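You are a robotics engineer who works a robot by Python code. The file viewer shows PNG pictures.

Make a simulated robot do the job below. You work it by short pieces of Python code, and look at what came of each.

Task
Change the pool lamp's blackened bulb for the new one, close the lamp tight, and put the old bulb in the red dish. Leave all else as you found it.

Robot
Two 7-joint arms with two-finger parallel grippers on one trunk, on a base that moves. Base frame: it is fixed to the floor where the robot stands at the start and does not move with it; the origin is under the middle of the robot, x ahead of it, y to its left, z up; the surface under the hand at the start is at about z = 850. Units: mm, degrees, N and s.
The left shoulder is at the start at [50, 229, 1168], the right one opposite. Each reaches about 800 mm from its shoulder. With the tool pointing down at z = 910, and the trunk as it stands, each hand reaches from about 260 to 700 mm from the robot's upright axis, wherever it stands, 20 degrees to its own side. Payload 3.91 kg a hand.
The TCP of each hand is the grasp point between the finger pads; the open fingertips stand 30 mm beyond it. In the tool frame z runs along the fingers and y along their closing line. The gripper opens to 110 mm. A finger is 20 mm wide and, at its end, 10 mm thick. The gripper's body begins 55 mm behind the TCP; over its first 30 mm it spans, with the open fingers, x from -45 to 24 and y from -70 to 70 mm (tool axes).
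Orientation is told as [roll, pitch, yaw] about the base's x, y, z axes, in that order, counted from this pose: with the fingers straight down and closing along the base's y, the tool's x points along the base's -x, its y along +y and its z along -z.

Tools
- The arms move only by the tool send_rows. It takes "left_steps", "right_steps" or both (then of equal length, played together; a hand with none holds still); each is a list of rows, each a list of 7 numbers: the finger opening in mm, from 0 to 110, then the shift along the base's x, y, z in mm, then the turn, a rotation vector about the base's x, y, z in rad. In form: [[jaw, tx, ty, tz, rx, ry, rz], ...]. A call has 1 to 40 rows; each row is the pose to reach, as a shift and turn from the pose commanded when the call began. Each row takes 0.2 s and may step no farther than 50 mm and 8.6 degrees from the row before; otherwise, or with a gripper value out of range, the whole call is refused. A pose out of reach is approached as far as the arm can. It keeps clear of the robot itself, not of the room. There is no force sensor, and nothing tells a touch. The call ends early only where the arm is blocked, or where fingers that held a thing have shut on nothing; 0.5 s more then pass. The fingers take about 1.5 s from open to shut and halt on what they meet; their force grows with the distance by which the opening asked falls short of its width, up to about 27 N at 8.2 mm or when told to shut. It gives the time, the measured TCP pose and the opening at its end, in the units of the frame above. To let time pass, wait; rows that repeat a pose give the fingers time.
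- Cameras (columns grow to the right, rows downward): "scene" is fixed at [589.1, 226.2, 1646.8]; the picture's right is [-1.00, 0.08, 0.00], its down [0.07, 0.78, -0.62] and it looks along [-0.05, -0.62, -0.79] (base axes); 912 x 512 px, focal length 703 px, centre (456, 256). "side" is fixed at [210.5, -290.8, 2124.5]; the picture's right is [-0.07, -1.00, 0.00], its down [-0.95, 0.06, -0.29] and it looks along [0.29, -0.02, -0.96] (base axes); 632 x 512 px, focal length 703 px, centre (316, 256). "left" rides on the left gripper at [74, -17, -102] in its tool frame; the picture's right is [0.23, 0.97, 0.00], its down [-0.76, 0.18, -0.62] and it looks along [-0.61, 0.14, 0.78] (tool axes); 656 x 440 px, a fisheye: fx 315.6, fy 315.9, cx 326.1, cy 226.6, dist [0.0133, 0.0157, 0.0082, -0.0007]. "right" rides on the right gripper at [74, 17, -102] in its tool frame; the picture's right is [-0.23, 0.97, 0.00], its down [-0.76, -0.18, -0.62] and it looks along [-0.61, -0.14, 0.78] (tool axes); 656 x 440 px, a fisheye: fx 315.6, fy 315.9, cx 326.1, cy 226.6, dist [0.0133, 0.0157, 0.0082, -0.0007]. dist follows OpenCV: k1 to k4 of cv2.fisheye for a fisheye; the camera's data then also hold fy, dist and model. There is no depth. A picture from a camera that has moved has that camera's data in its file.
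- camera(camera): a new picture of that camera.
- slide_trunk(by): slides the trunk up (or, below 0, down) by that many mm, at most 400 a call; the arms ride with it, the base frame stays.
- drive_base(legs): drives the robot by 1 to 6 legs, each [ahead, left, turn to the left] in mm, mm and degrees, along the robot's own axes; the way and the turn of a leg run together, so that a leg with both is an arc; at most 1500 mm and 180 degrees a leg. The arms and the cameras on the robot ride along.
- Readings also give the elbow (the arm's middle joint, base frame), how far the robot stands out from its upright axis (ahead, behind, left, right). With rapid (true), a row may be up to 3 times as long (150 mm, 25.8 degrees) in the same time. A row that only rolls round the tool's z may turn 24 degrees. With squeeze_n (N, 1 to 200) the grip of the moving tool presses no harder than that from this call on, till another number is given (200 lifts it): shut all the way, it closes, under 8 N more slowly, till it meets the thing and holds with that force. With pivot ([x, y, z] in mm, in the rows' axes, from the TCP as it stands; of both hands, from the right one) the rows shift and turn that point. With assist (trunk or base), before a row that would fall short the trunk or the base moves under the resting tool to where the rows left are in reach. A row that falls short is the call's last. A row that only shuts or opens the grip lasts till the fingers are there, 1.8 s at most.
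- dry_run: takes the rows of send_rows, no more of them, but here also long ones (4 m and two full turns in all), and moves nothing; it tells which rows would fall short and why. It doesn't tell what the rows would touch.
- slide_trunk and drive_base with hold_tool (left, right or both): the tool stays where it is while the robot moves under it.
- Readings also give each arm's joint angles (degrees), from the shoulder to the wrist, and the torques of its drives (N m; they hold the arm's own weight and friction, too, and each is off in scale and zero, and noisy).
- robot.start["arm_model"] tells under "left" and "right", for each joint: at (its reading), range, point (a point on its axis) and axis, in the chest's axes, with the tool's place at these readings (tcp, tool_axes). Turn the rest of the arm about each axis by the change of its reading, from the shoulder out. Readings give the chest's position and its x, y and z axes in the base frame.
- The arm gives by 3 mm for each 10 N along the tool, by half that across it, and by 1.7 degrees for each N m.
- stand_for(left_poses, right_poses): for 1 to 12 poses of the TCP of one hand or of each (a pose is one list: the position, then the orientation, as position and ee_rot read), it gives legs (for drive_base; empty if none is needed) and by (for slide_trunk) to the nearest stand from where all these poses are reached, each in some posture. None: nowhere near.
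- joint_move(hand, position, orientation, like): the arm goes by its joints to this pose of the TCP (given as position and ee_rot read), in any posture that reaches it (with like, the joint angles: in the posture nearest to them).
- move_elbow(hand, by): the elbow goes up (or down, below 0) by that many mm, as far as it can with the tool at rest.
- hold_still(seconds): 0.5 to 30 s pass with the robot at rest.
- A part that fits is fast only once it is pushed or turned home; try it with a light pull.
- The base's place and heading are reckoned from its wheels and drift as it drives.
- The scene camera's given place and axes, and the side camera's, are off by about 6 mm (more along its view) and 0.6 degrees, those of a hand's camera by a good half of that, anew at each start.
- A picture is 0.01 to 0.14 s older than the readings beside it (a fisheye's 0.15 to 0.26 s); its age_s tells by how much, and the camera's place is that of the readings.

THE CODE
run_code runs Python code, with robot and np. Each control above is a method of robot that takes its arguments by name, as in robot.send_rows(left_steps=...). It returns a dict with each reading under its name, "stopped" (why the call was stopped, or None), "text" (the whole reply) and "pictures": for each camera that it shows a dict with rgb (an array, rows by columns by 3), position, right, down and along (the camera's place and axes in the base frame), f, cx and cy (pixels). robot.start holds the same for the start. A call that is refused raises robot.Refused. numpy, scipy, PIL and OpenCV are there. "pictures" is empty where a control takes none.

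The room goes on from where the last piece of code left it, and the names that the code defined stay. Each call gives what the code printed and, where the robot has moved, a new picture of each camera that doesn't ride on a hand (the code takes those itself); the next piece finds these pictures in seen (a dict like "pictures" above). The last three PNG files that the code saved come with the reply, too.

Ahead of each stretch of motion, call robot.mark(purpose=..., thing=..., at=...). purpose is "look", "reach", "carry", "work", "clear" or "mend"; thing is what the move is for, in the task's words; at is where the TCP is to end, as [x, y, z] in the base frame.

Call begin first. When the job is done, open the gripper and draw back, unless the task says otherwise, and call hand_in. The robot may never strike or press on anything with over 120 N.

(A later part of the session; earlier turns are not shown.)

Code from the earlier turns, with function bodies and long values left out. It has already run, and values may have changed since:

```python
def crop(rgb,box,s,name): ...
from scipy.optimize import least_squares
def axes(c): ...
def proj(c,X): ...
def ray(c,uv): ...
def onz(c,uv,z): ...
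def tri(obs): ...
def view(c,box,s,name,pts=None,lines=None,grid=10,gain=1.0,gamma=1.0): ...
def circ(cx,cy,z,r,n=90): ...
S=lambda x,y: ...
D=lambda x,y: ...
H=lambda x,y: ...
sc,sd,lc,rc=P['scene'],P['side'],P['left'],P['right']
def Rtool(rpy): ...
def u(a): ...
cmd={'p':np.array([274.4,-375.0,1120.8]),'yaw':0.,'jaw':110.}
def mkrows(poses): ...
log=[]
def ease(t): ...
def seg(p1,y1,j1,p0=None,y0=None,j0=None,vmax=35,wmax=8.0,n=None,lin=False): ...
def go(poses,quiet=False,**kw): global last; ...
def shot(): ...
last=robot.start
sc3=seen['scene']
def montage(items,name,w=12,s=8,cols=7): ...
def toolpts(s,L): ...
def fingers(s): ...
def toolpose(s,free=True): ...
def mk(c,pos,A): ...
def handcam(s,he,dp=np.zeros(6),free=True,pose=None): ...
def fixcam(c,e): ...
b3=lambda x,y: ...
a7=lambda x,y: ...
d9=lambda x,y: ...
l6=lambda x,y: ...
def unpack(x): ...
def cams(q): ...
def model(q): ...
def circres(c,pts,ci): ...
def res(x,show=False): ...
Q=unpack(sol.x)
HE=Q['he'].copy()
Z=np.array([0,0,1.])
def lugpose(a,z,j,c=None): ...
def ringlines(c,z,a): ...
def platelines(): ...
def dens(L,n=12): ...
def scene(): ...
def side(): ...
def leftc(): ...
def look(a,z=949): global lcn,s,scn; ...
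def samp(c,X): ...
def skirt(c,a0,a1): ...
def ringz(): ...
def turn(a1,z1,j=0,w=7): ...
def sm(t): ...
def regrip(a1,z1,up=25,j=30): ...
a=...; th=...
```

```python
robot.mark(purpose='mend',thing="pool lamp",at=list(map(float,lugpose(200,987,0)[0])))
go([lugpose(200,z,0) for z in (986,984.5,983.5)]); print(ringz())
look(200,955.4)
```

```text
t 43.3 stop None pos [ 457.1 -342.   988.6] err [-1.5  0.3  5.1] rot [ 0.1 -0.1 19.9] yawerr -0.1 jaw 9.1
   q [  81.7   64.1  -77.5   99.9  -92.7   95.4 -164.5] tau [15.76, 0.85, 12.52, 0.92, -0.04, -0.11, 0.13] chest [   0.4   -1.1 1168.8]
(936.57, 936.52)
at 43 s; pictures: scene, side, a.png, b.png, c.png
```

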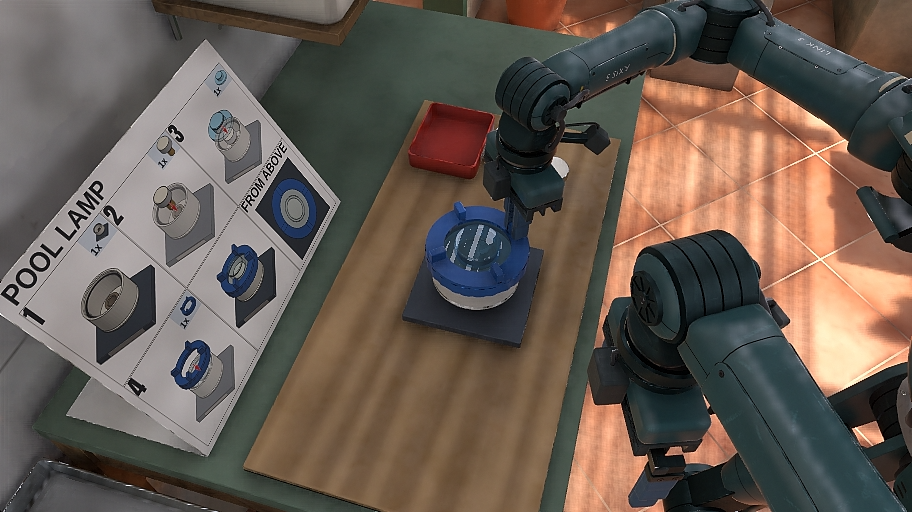

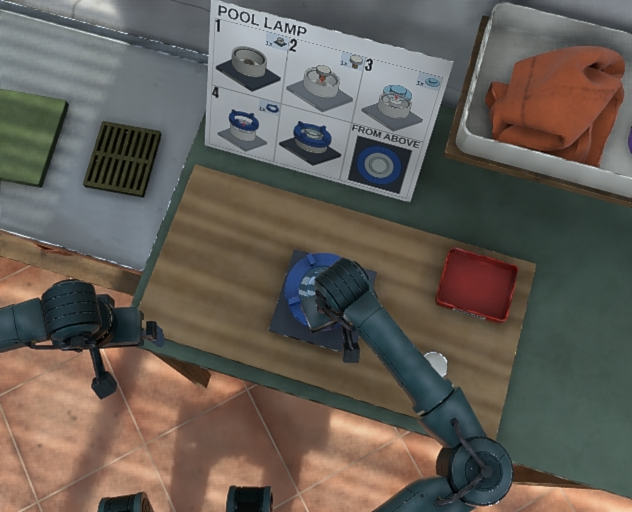

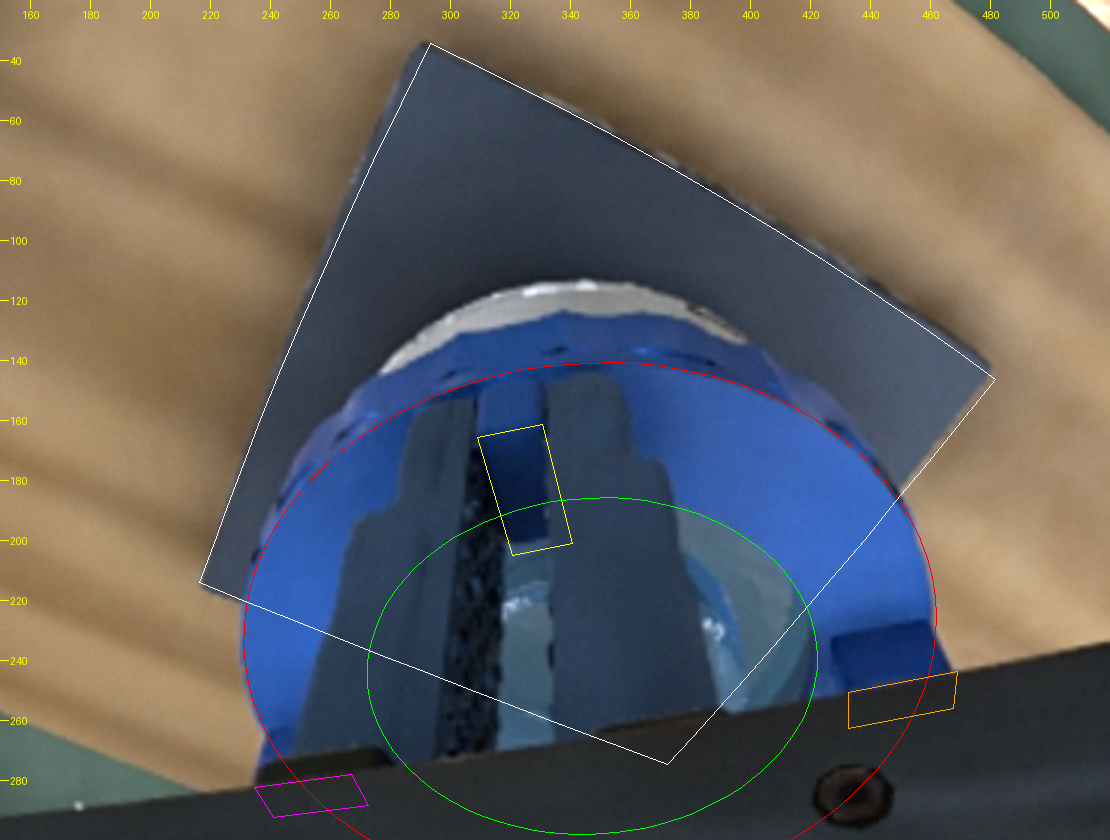

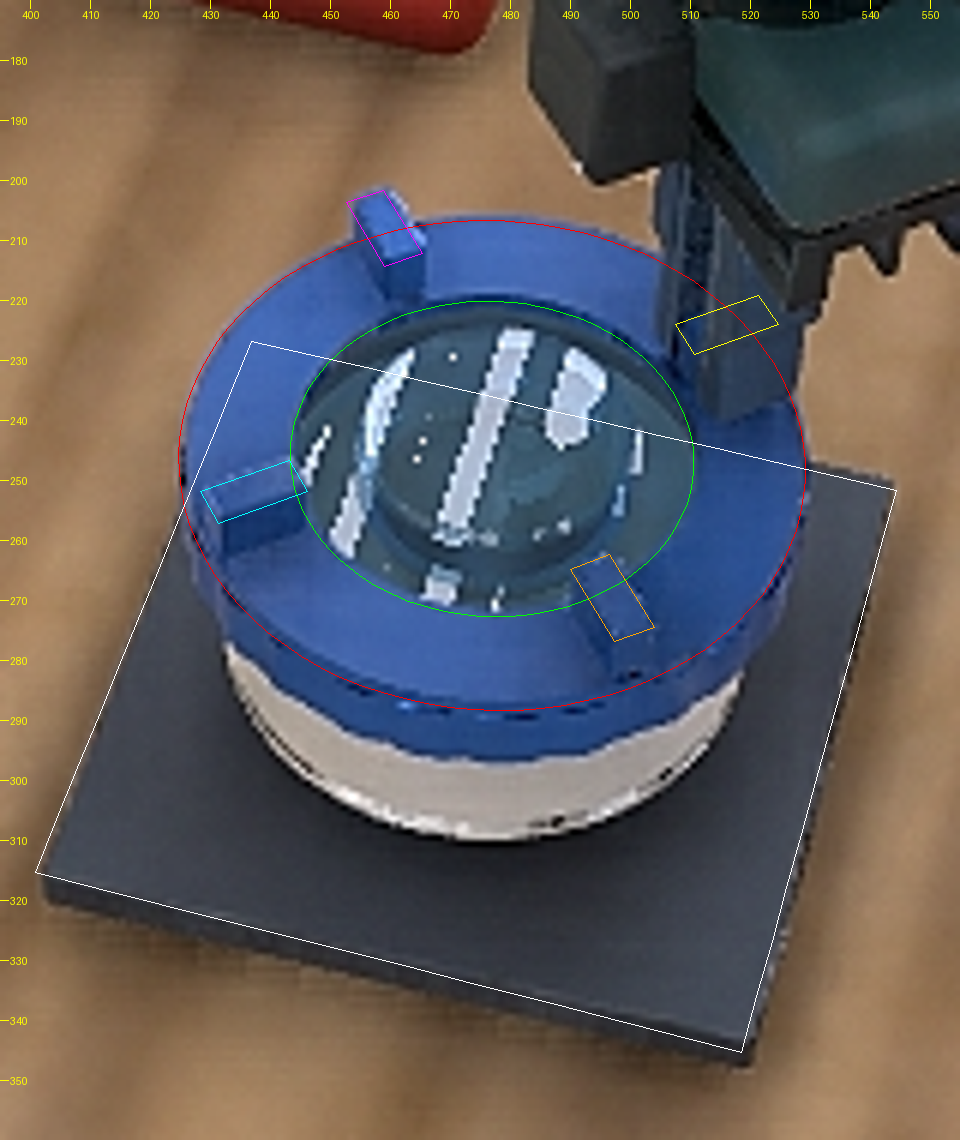

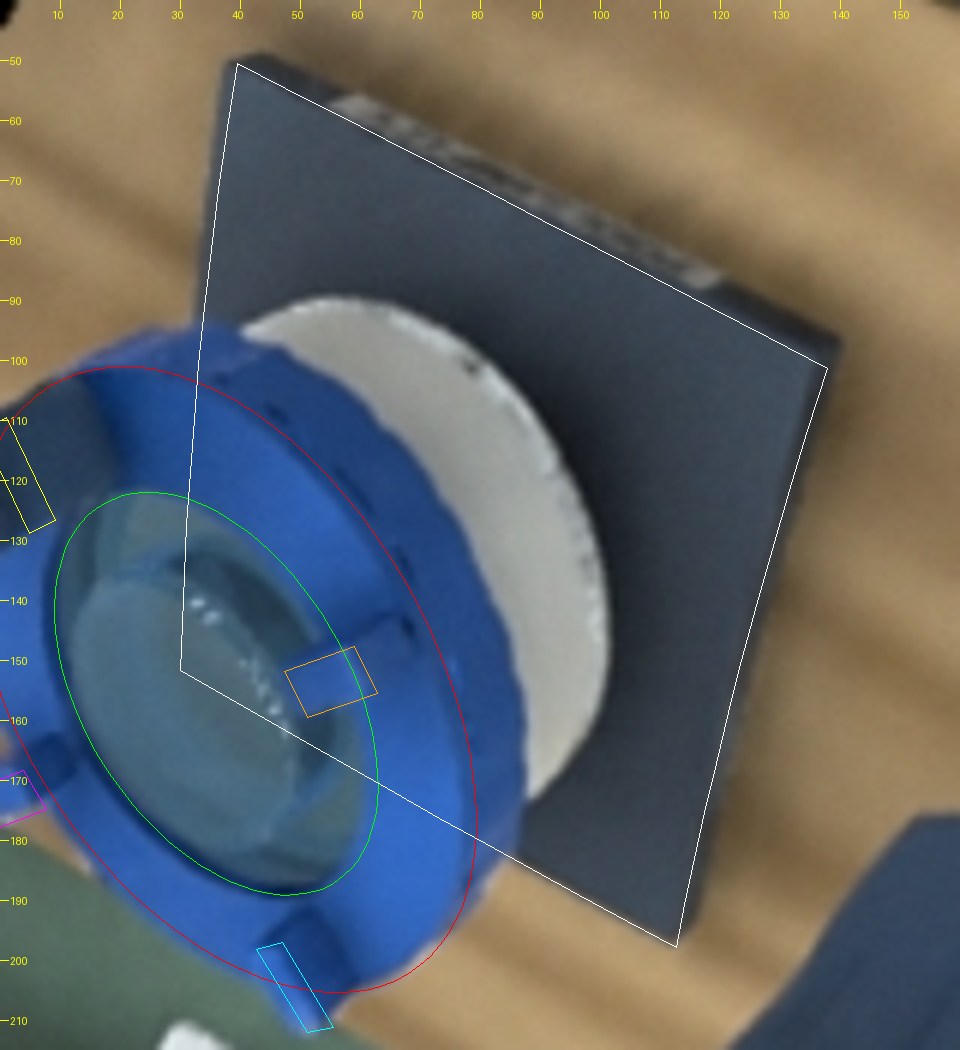

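```python
robot.mark(purpose='clear',thing="pool lamp's ring",at=list(map(float,lugpose(200,988,0)[0])))
go([lugpose(200,983.5,22),lugpose(200,985,30),lugpose(200,989,30)]); print(ringz())
# plate pose from its edges in the scene picture (wood -> dark)
def plateedges(c,cx,cy,a):
    out=[]; c0=np.array([cx,cy,0])
    for nrm,ts,z in ((a+90,np.linspace(-70,70,41),865.4),(a+180,np.linspace(-70,70,41),875.4),(a,np.linspace(5,72,21),875.4),(a-90,np.linspace(-75,-62,5),875.4)):
        for t in ts:
            ds=np.arange(72,88,.1); X=np.array([c0+d*u(nrm)+t*u(nrm+90)+z*Z for d in ds]); v=samp(c,X); v=v[:,0]
            th=(v[:30].mean()+v[-25:].mean())/2; i=np.argmax(v>th); out.append((nrm-a,X[i]))
    return out
def platefit(c,x0=(510.1,-323.6,-21.02)):
    E=plateedges(c,*x0)
    f=lambda x:[(X-[x[0],x[1],0])@u(x[2]+n)-79.6 for n,X in E]
    return least_squares(f,x0,loss='soft_l1',f_scale=.4).x
pf0=platefit(fixcam(sc,Q['sc'])); print(np.round(pf0,2).tolist(),np.round(platefit(fixcam(sc3,Q['sc'])),2).tolist())
def lampnow():
    d=np.mean([platefit(scene()) for _ in range(2)],0)-pf0; return np.array([510.1,-323.6,-21.02])+d
print(np.round(lampnow(),2).tolist())
```

```text
t 44.9 stop None pos [ 459.7 -341.1  988.6] err [ 1.1  1.2 -0.4] rot [ 0.3  0.1 19.9] yawerr -0.1 jaw 30.3
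   q [  81.7   63.8  -77.4   99.5  -92.6   95.6 -164.8] tau [13.04, 0.75, 8.97, 0.46, 0.01, 0.0, 0.12] chest [  -0.1   -0.5 1168.6]
(936.53, 937.1)
[510.25, -322.16, -21.53] [510.33, -322.14, -21.6]
[509.31, -324.75, -19.89]
at 45 s; pictures: scene, side
```

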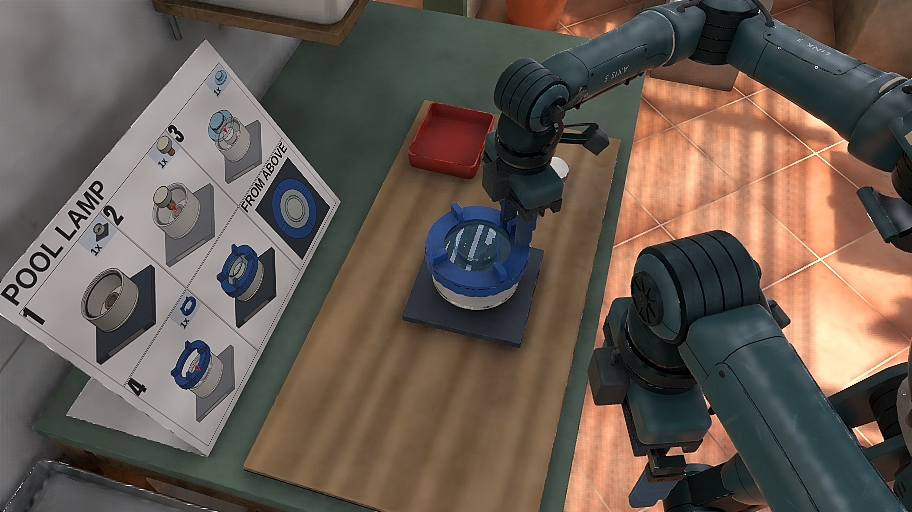

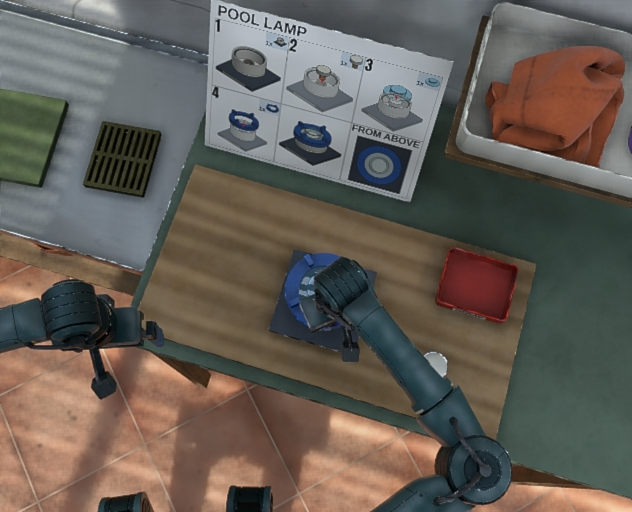

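```python
C=np.array([509.3,-324.75,0]); Q['lamp'][:3]=[509.3,-324.75,-19.9]
k0=ringz(); print(k0)
robot.mark(purpose='reach',thing="pool lamp's ring",at=list(map(float,lugpose(-70,988,0)[0])))
go(regrip(-70.2,988)); print(ringz())
robot.mark(purpose='work',thing="pool lamp's ring",at=list(map(float,lugpose(90,991,0)[0])))
go([lugpose(-70.2,988,0)]); sg3=shot()
for a in (5,90):
    turn(a,989.5+(a+70)/90,w=8); th=a+650; k=ringz(); ex=(k[0]-k0[0]-(a+70)/90,k[1]-k0[1]-(a+70)/90); print('total',th,'excess',np.array(ex),lampnow())
    if max(np.abs(ex))>0.9: break
look(a,949+th/90)
```

```text
(934.74, 936.47)
t 52.5 stop None pos [ 526.8 -375.4  989.3] err [-1.1  0.9  1.3] rot [ -0.1   0.  110. ] yawerr 0.2 jaw 30.3
   q [ 81.   54.6 -74.1  78.1 -96.9  97.1  92.4] tau [15.22, 0.88, 8.38, 0.82, -0.16, -0.04, 0.12] chest [  -0.1   -0.5 1168.3]
(934.75, 936.02)
t 53.3 stop None pos [ 527.2 -375.6  989.2] err [-0.7  0.7  1.2] rot [ -0.1   0.  110. ] yawerr 0.2 jaw 9.1
   q [ 81.   54.6 -74.1  78.1 -96.9  97.1  92.4] tau [15.26, 0.75, 8.2, 1.06, 0.14, 0.23, 0.14] chest [  -0.    -0.6 1168.3]
t 55.7 stop None pos [ 562.2 -320.   988.5] err [-1.7 -0.  -1.8] rot [   0.1   -0.1 -175. ] yawerr 0.0 jaw 9.1
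   q [ 84.5  44.3 -78.3  70.7 -96.5  96.2  20.7] tau [19.96, -0.31, 9.65, 1.27, 0.44, 0.51, 0.08] chest [   1.4   -1.  1169.4]
   radial -1.7 tang 0.1 z -1.8 skirt (935.64, 936.87)
total 655 excess [ 0.1 -0.4] [ 509.3 -324.8  -20.2]
t 58.2 stop None pos [ 509.1 -268.1  992.2] err [-0.2  1.8  0.9] rot [  0.2  -0.3 -90.1] yawerr -0.1 jaw 9.1
   q [ 83.8  48.4 -78.7  89.7 -94.5  96.6 -49.2] tau [16.22, -1.58, 9.8, 1.13, 0.7, -0.55, 0.08] chest [  -0.7   -1.6 1168.5]
   radial 1.8 tang 0.2 z 0.9 skirt (936.77, 939.25)
total 740 excess [0.3 1. ] [ 509.4 -324.5  -20.3]
at 58 s; pictures: scene, side, a.png, b.png, c.png
```

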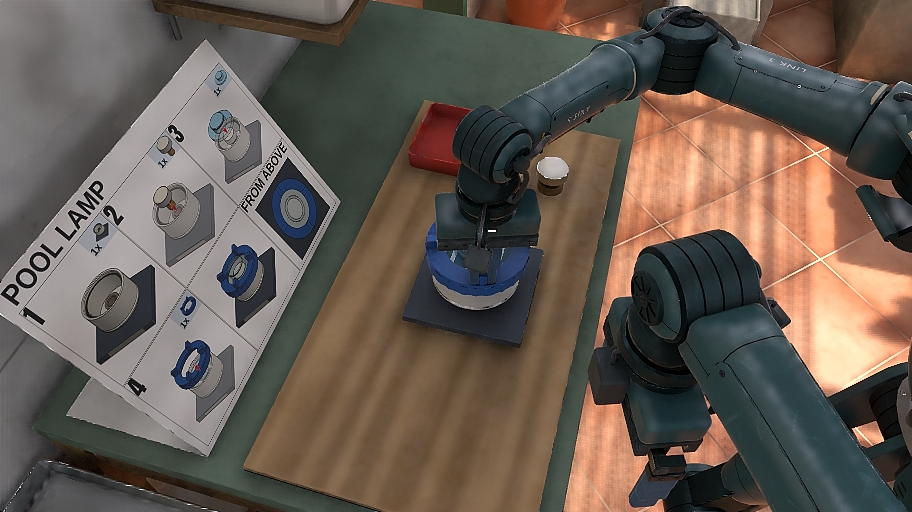

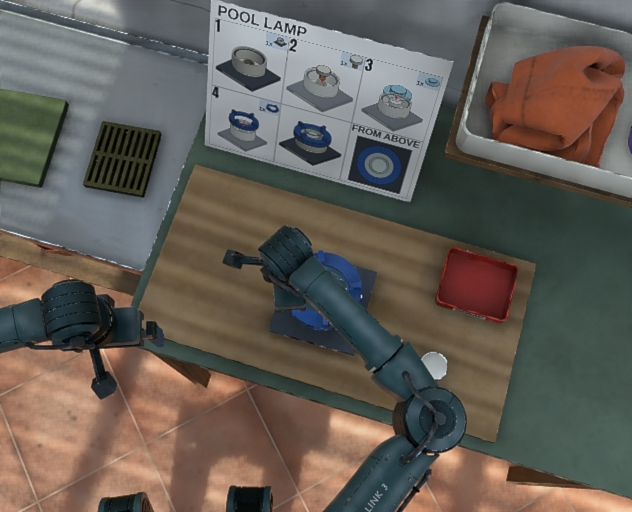

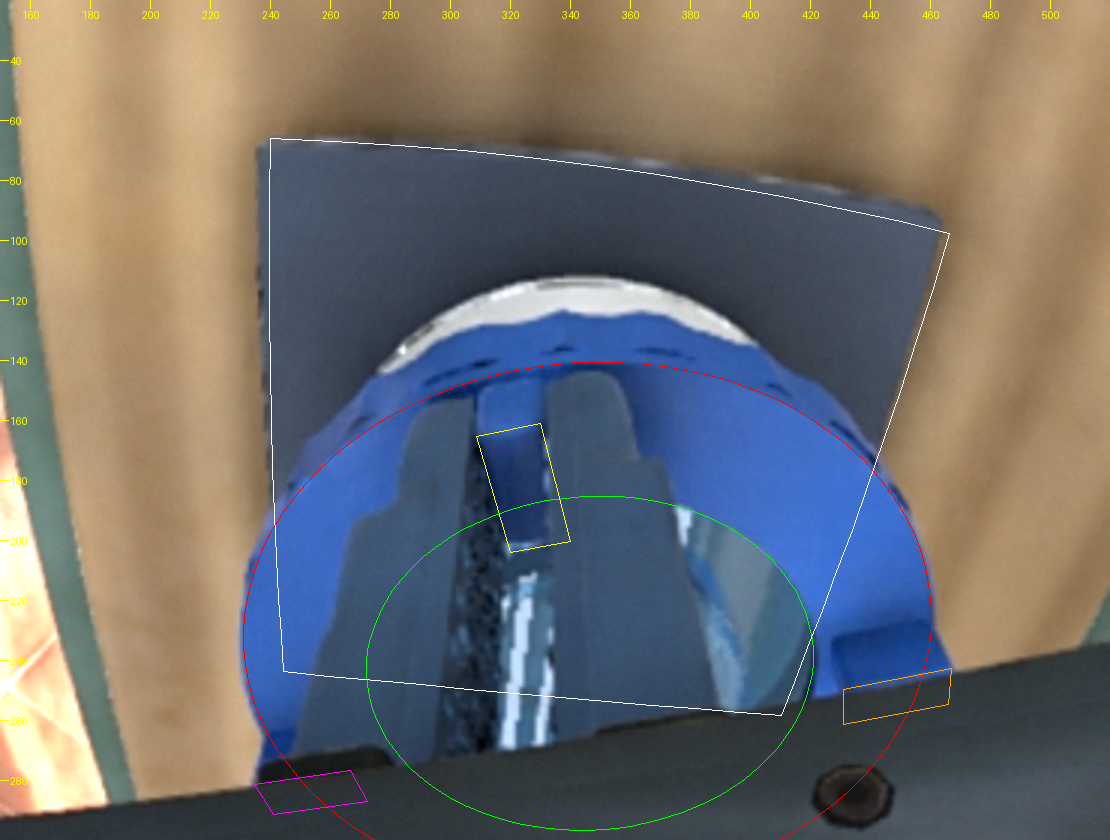

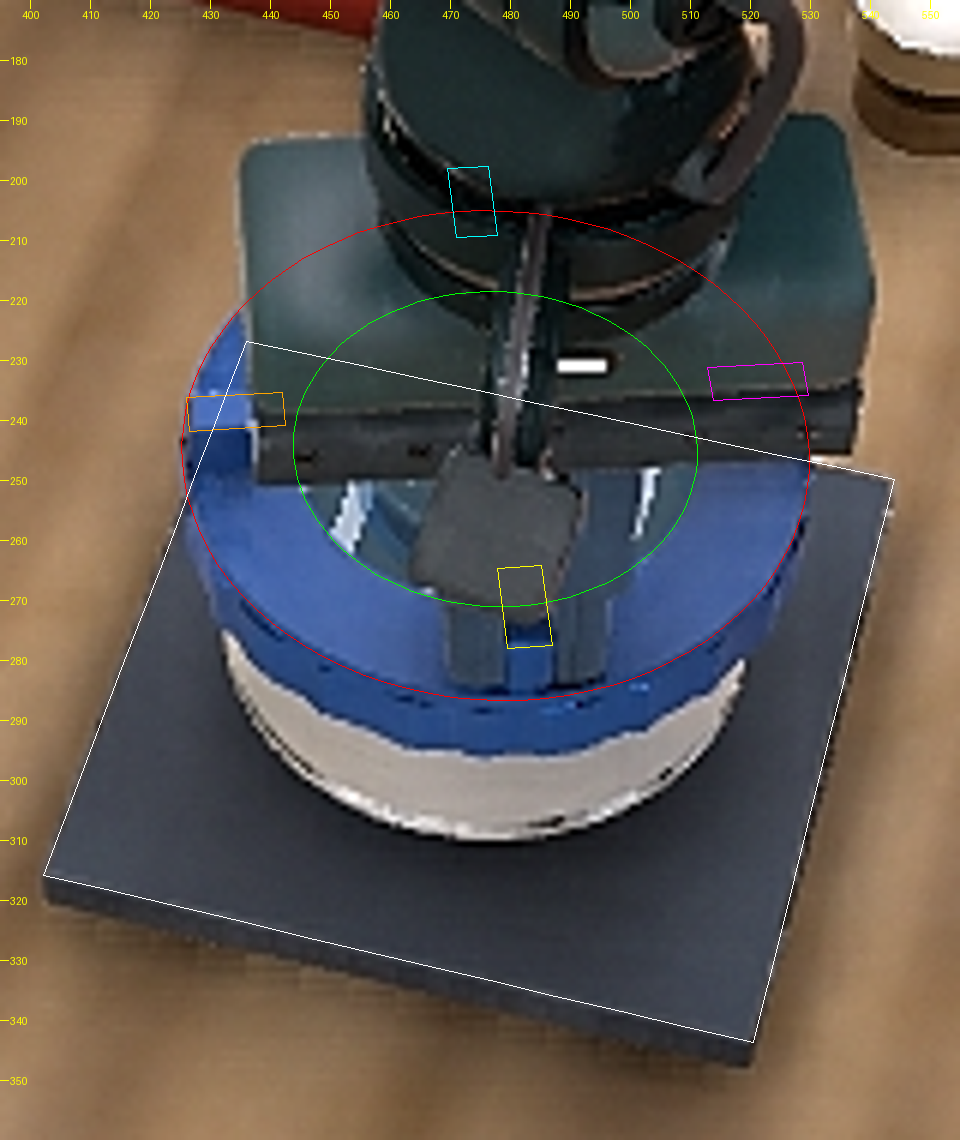

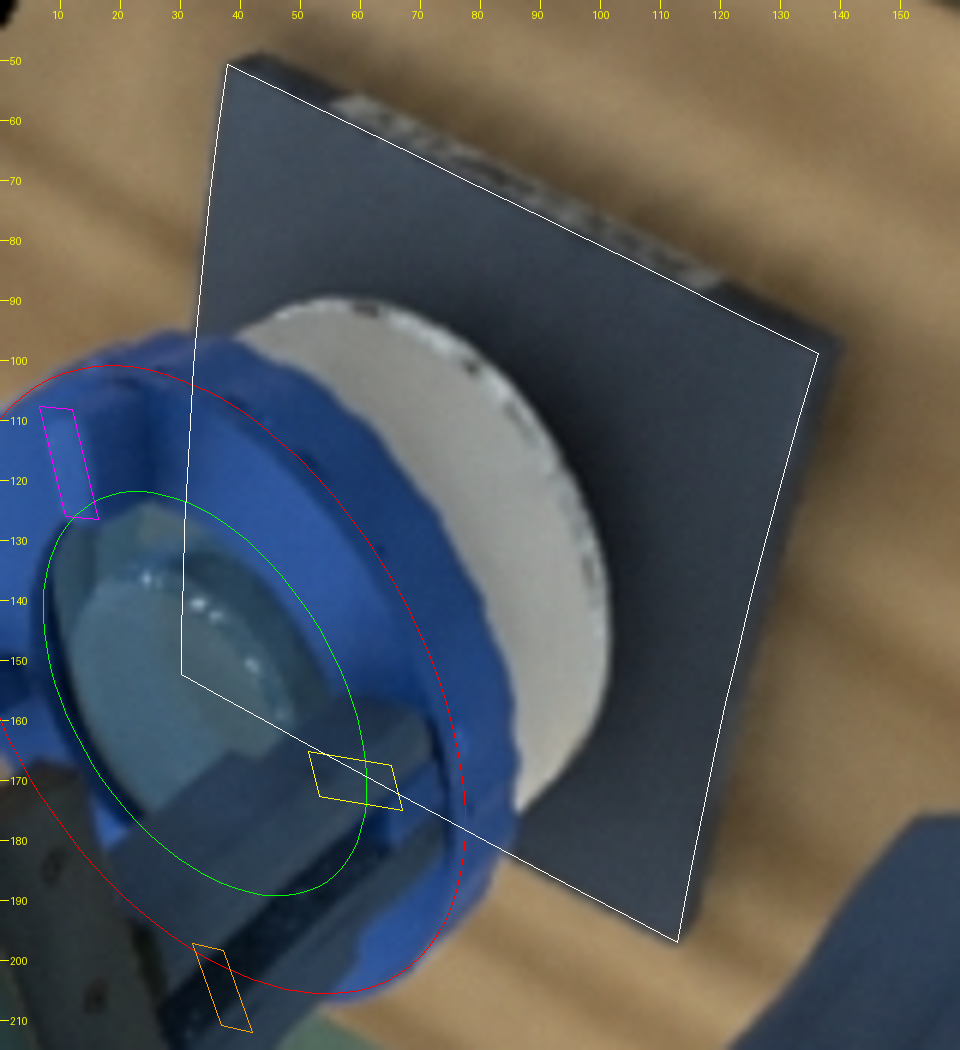

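```python
robot.mark(purpose='work',thing="pool lamp's ring",at=list(map(float,lugpose(100,993.6,0)[0])))
turn(100,993.6,w=4); print(lampnow())
look(100,960.6)
```

```text
t 59.2 stop None pos [ 501.  -271.4  993.9] err [ 1.2 -0.6  0.3] rot [ -0.2   0.3 -79.8] yawerr 0.2 jaw 9.1
   q [ 83.8  49.9 -78.4  91.9 -93.5  97.  -58.8] tau [15.62, -0.16, 9.14, 0.5, -0.1, 0.09, 0.15] chest [  -0.5   -1.3 1168.5]
   radial -0.8 tang -1.1 z 0.3 skirt (939.92, 942.02)
[ 509.4 -324.5  -19.9]
at 59 s; pictures: scene, side, a.png, b.png, c.png
```

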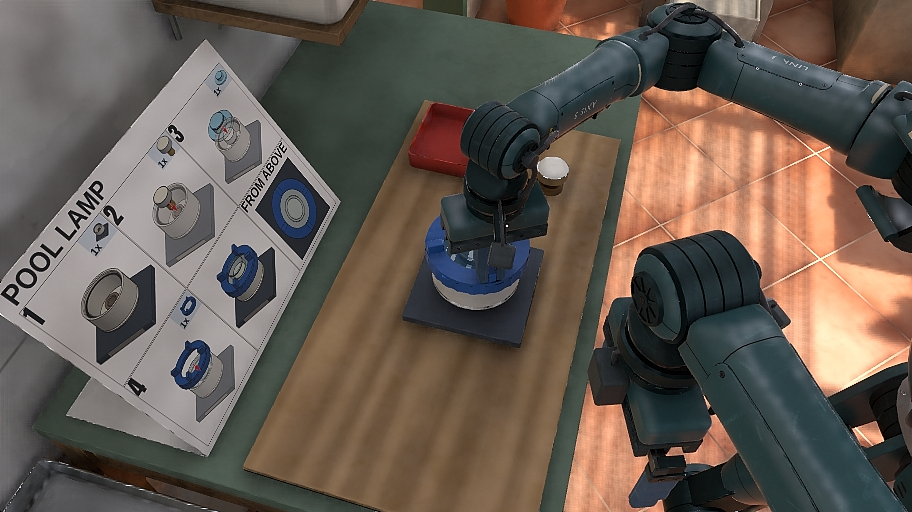

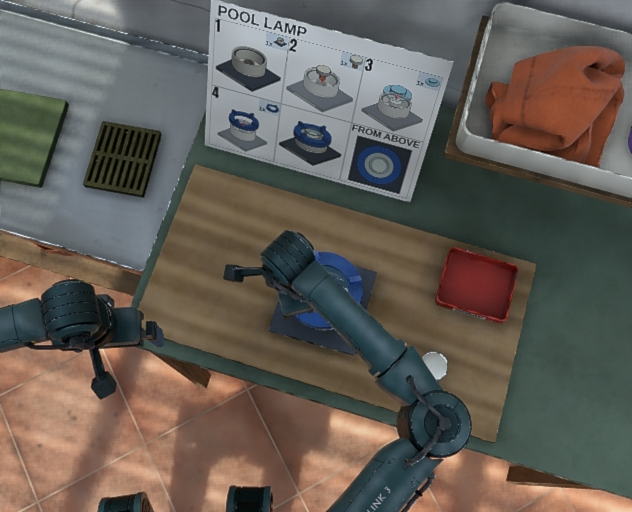

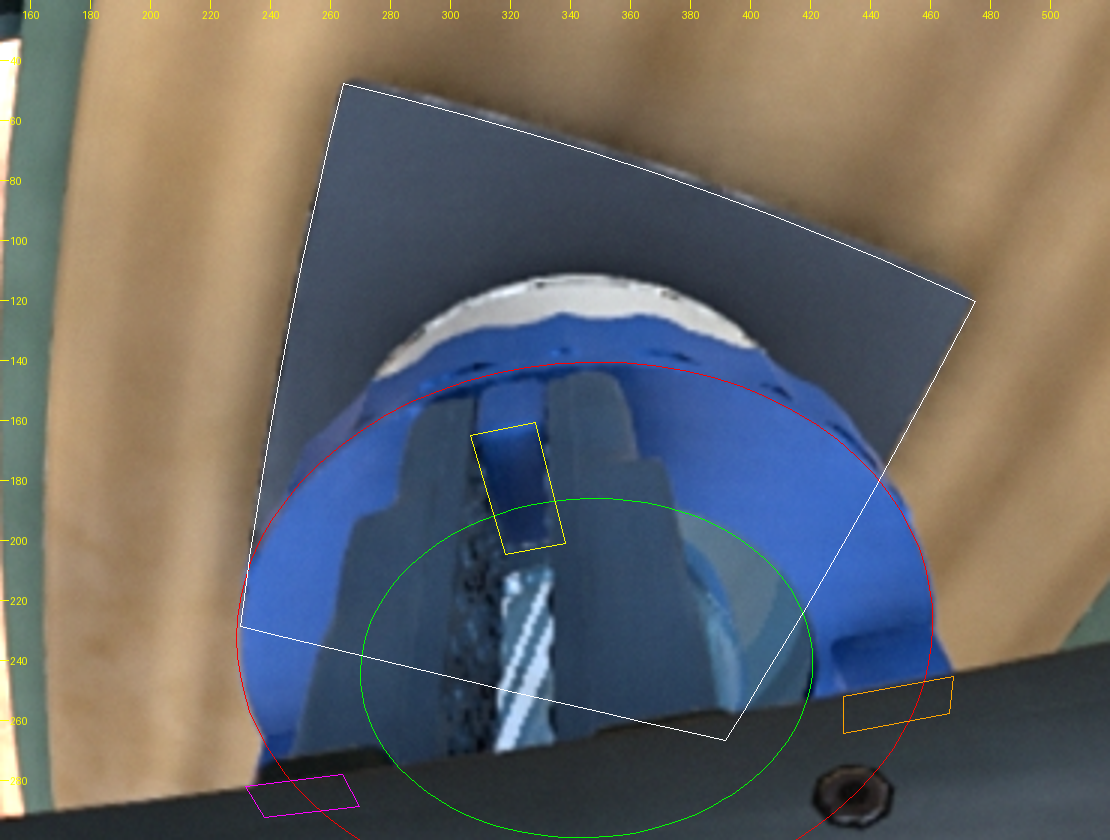

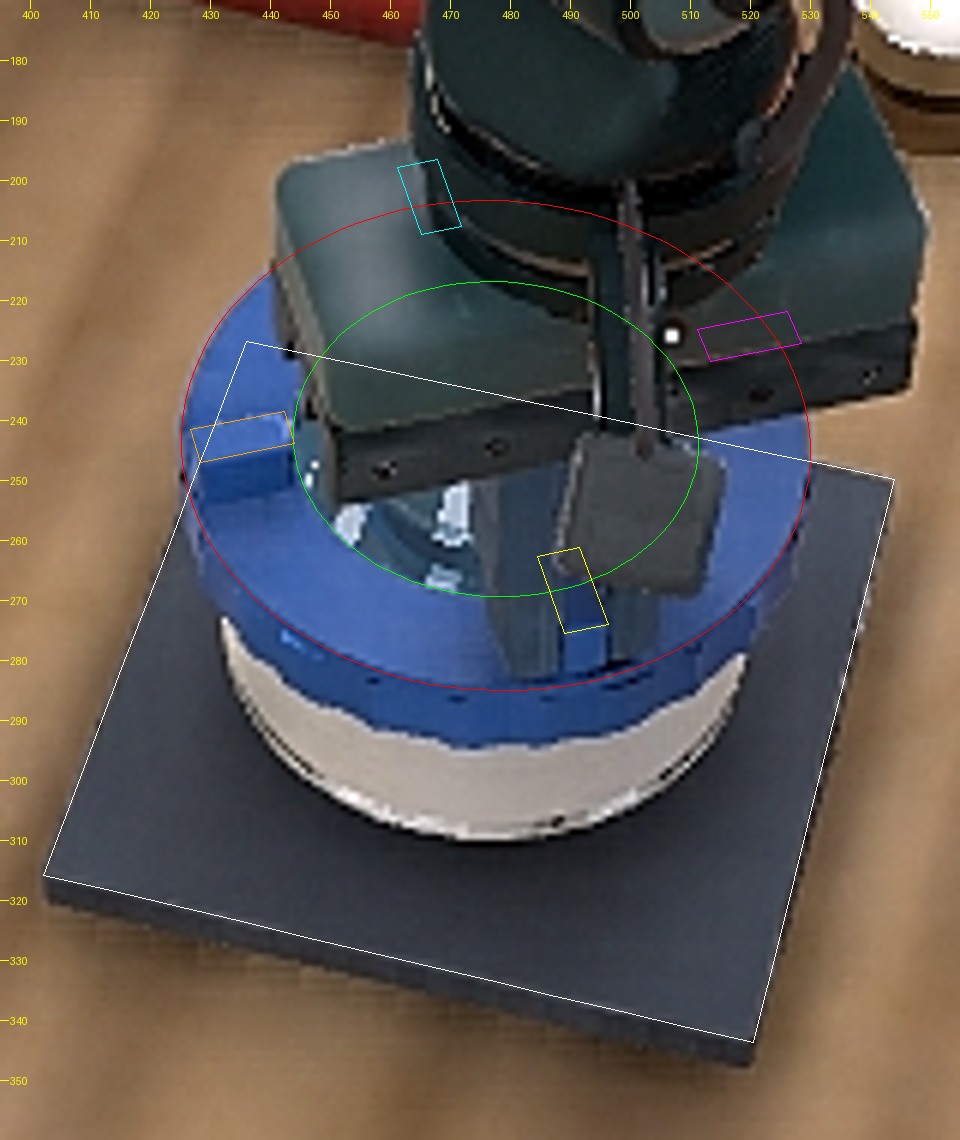

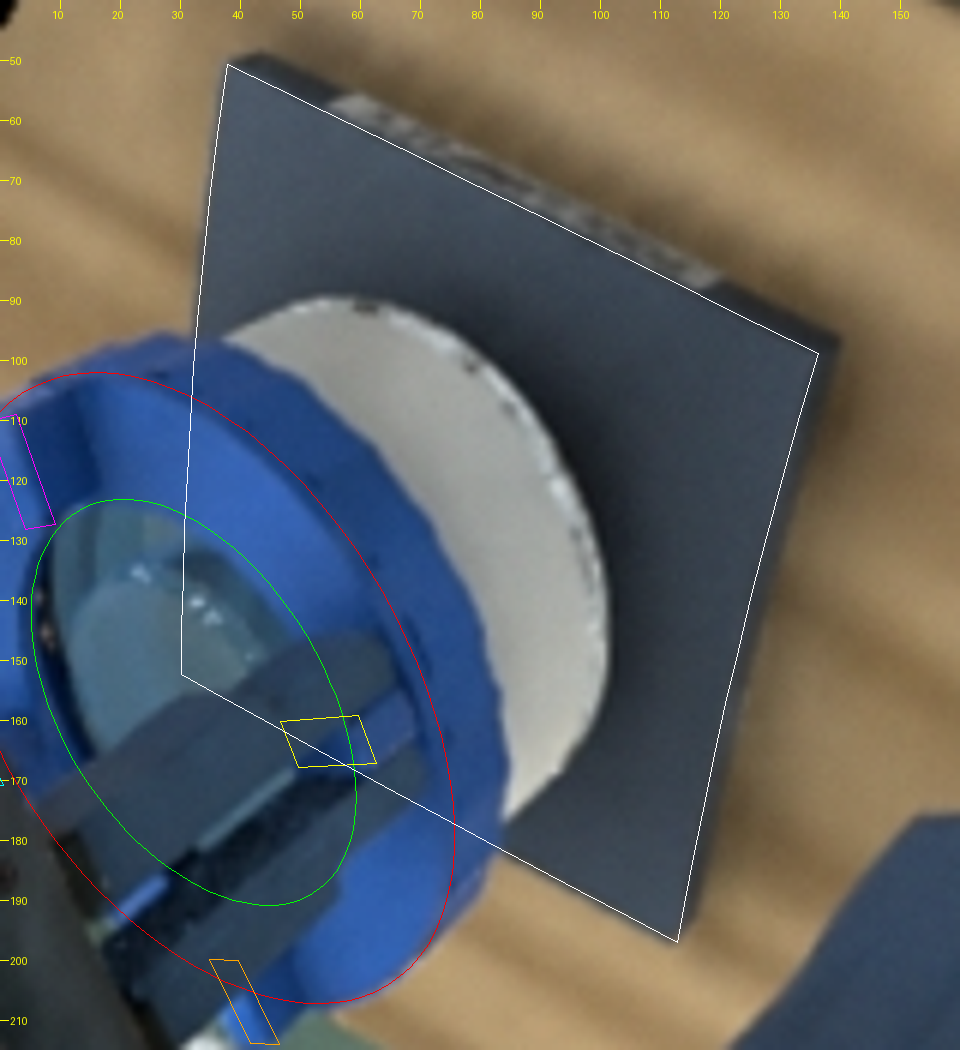

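```python
RC=np.array([598.6,-181.7,0])
robot.mark(purpose='carry',thing="pool lamp's ring",at=list(map(float,lugpose(100,915,0,RC)[0])))
print(robot.dry_run(right_steps=mkrows([lugpose(100,1035,0),lugpose(100,1030,0,RC),lugpose(100,912,0,RC)]))['text'])
go([lugpose(100,z,0) for z in (996,1000,1006,1014,1023,1030,1034)]); print(lampnow())
look(100,1001.5)
view(scn,(380,120,580,360),5,'b.png',lines=ringlines(C,1001.5,100),gain=1.4)
```

```text
every row is in reach
t 60.9 stop None pos [ 498.8 -271.8 1034.1] err [-1.  -1.   0.1] rot [ -0.3   0.2 -79.9] yawerr 0.1 jaw 9.1
   q [ 87.5  49.5 -76.5  91.4 -91.  101.7 -58.5] tau [16.06, 0.2, 8.97, 0.51, -0.08, 0.04, 0.12] chest [  -0.6   -1.3 1168.5]
[ 509.4 -324.6  -20. ]
at 61 s; pictures: scene, side, a.png, c.png, b.png
```

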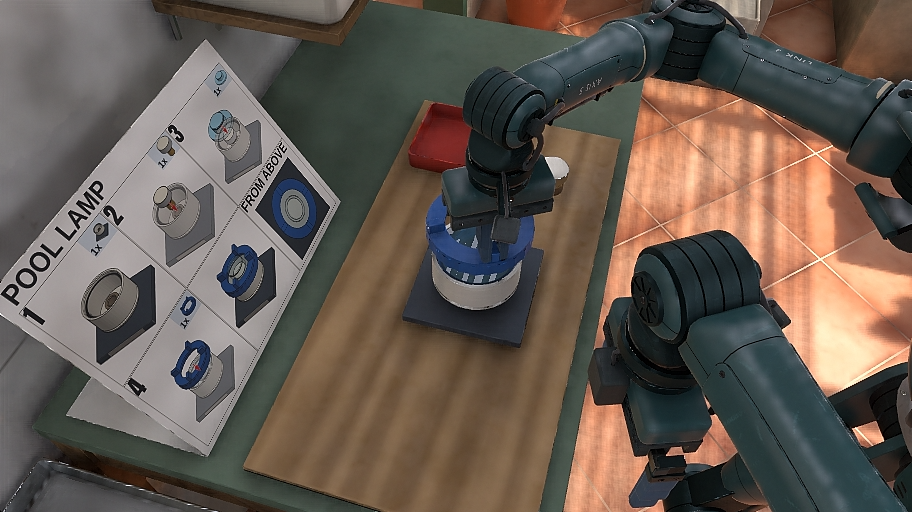

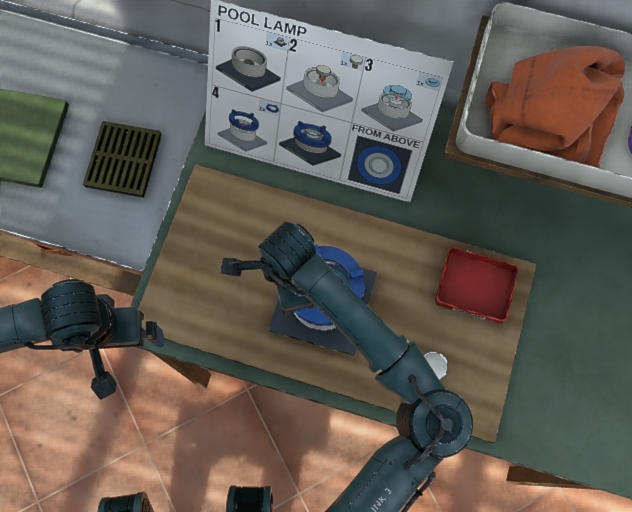

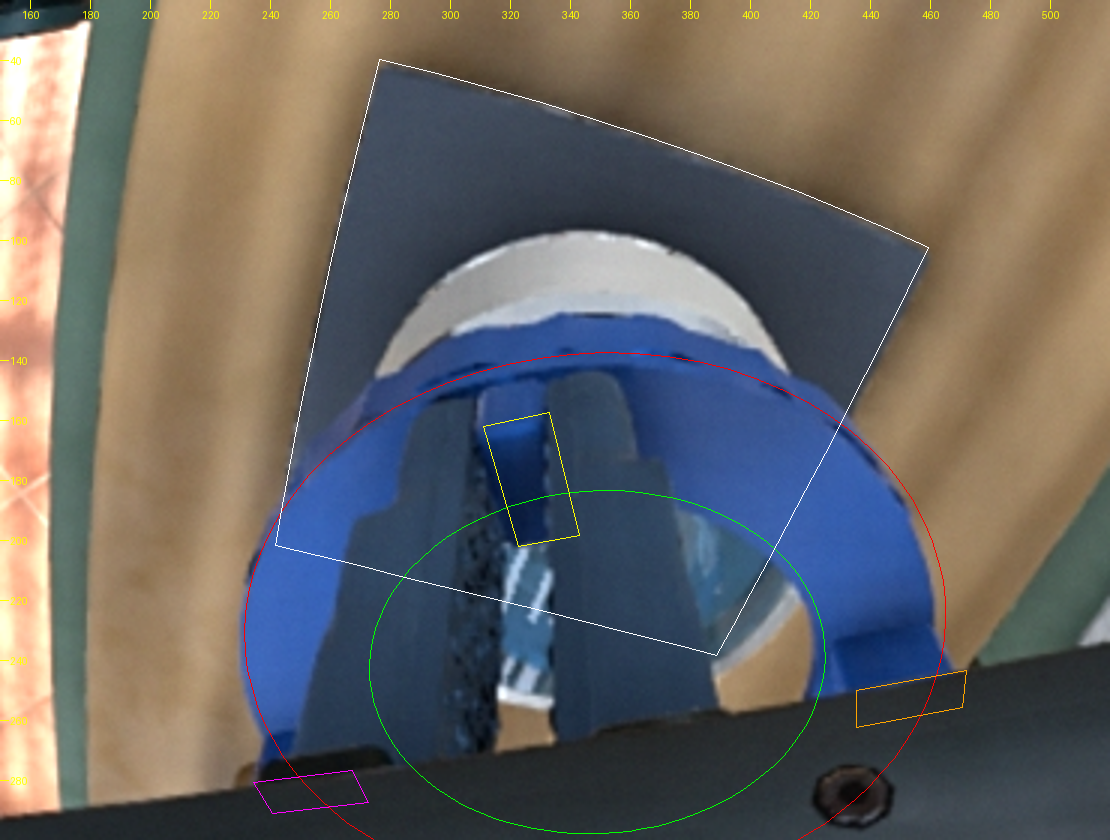

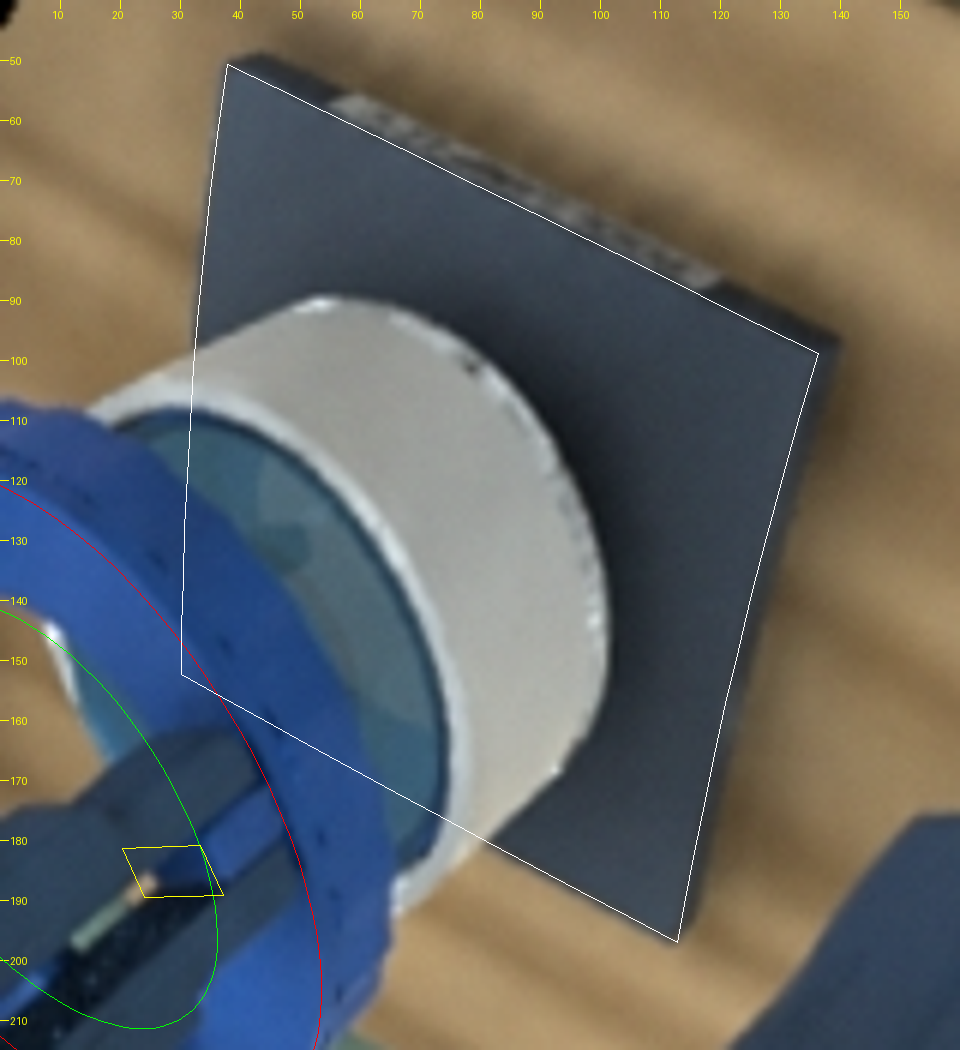

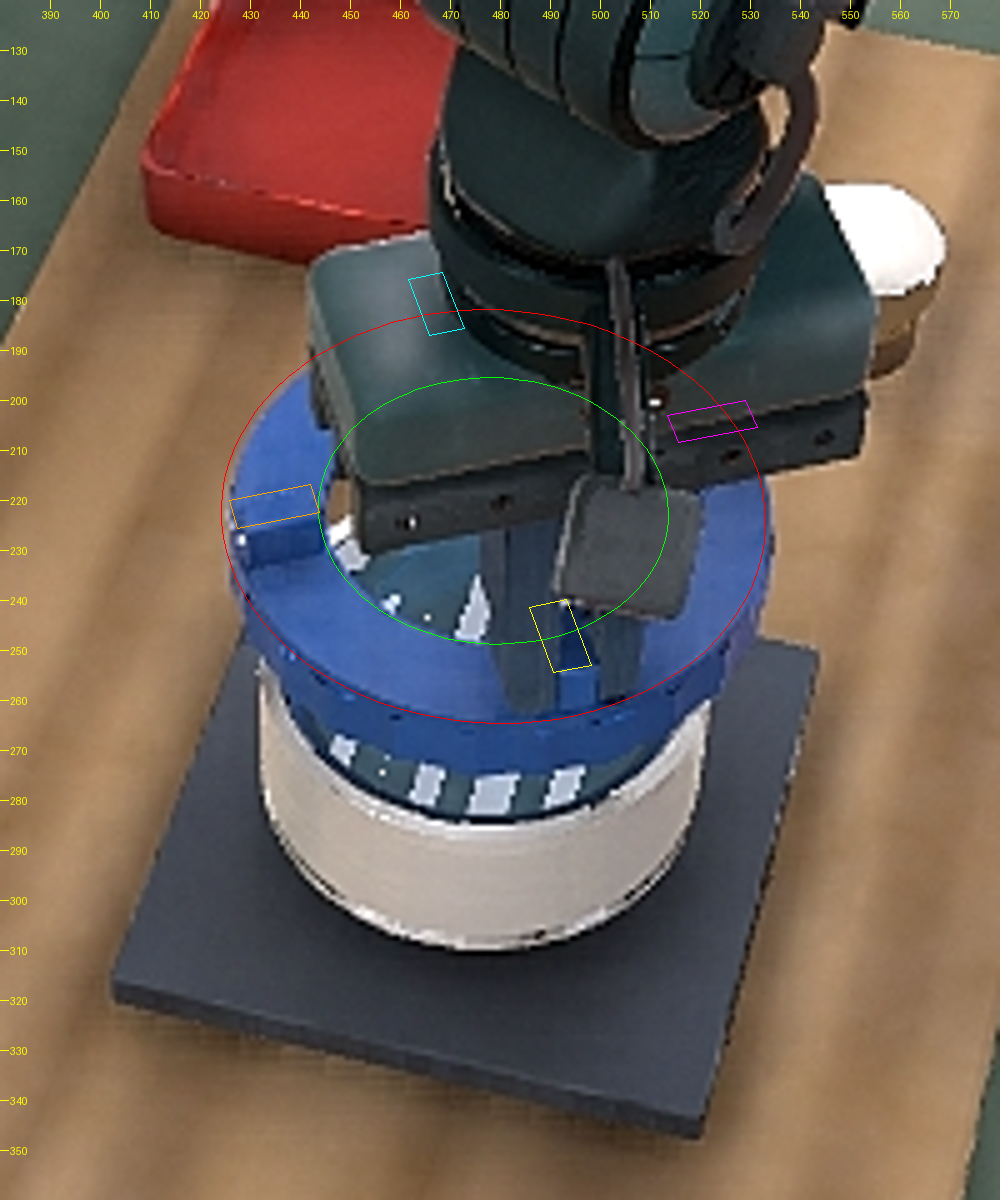

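```python
from scipy.ndimage import gaussian_filter1d
def path(wps,v=26,w=8.2,rnd=9,v0=None,v1=None):
    """flowing path through waypoints (p,yaw,jaw); corners rounded, eased at both ends"""
    W=np.array([[*cmd['p'],cmd['yaw'],cmd['jaw']]]+[[*p,y,j] for p,y,j in wps],float)
    d=np.diff(W,axis=0); L=np.maximum(np.maximum(np.linalg.norm(d[:,:3],axis=1),np.abs(d[:,3])*v/w),1e-3); s=np.r_[0,np.cumsum(L)]
    ss=np.linspace(0,s[-1],int(s[-1])+2); X=np.stack([np.interp(ss,s,W[:,k]) for k in range(5)],1)
    m=min(len(X)-1,4*rnd); Xp=np.r_[2*X[0]-X[m:0:-1],X,2*X[-1]-X[-2:-m-2:-1]]; X=gaussian_filter1d(Xp,rnd,axis=0,mode='nearest')[m:m+len(X)]; X[-1]=W[-1]
    v0=v0 or 6; v1=v1 or 4; acc=8
    vel=np.minimum(v,np.minimum(np.sqrt(v0**2+2*acc*ss*.6),np.sqrt(v1**2+2*acc*.4*(s[-1]-ss)))); t=np.r_[0,np.cumsum(np.diff(ss)/vel[1:])]
    n=int(np.ceil(t[-1])); si=np.interp(np.arange(1,n+1)/n*t[-1],t,ss); Y=np.stack([np.interp(si,ss,X[:,k]) for k in range(5)],1)
    return [(y[:3],y[3],float(np.clip(y[4],0,110))) for y in Y]
def send(ps,**kw):
    for i in range(0,len(ps),40): r=go(ps[i:i+40],**kw)
    return r
ps=path([lugpose(100,1032,0,C+(RC-C)*.8),lugpose(100,985,0,RC),lugpose(100,918,0,RC)]); print(len(ps))
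send(ps)
s=shot(); scn=scene(); lcn=leftc(); sdn=side()
L=ringlines(RC,885.5,100)+[circ(RC[0],RC[1],865.5,67)]
view(handcam(s,HE),(150,20,520,300),3,'a.png',lines=L,gain=1.7,grid=20)
view(scn,(330,290,480,430),7,'b.png',lines=L,gain=1.4)
view(lcn,(0,40,260,280),5,'c.png',lines=L,gain=1.4)
```

```text
15
t 64.2 stop None pos [ 588.3 -127.6  919. ] err [-0.8  0.1  1. ] rot [  0.1   0.2 -79.9] yawerr 0.1 jaw 9.1
   q [  80.2   18.4  -82.9   59.1 -100.    88.4  -59.8] tau [20.18, -0.57, 7.56, 1.25, -0.21, -0.1, 0.15] chest [  -0.5   -1.3 1168.5]
at 64 s; pictures: scene, side, a.png, b.png, c.png
```

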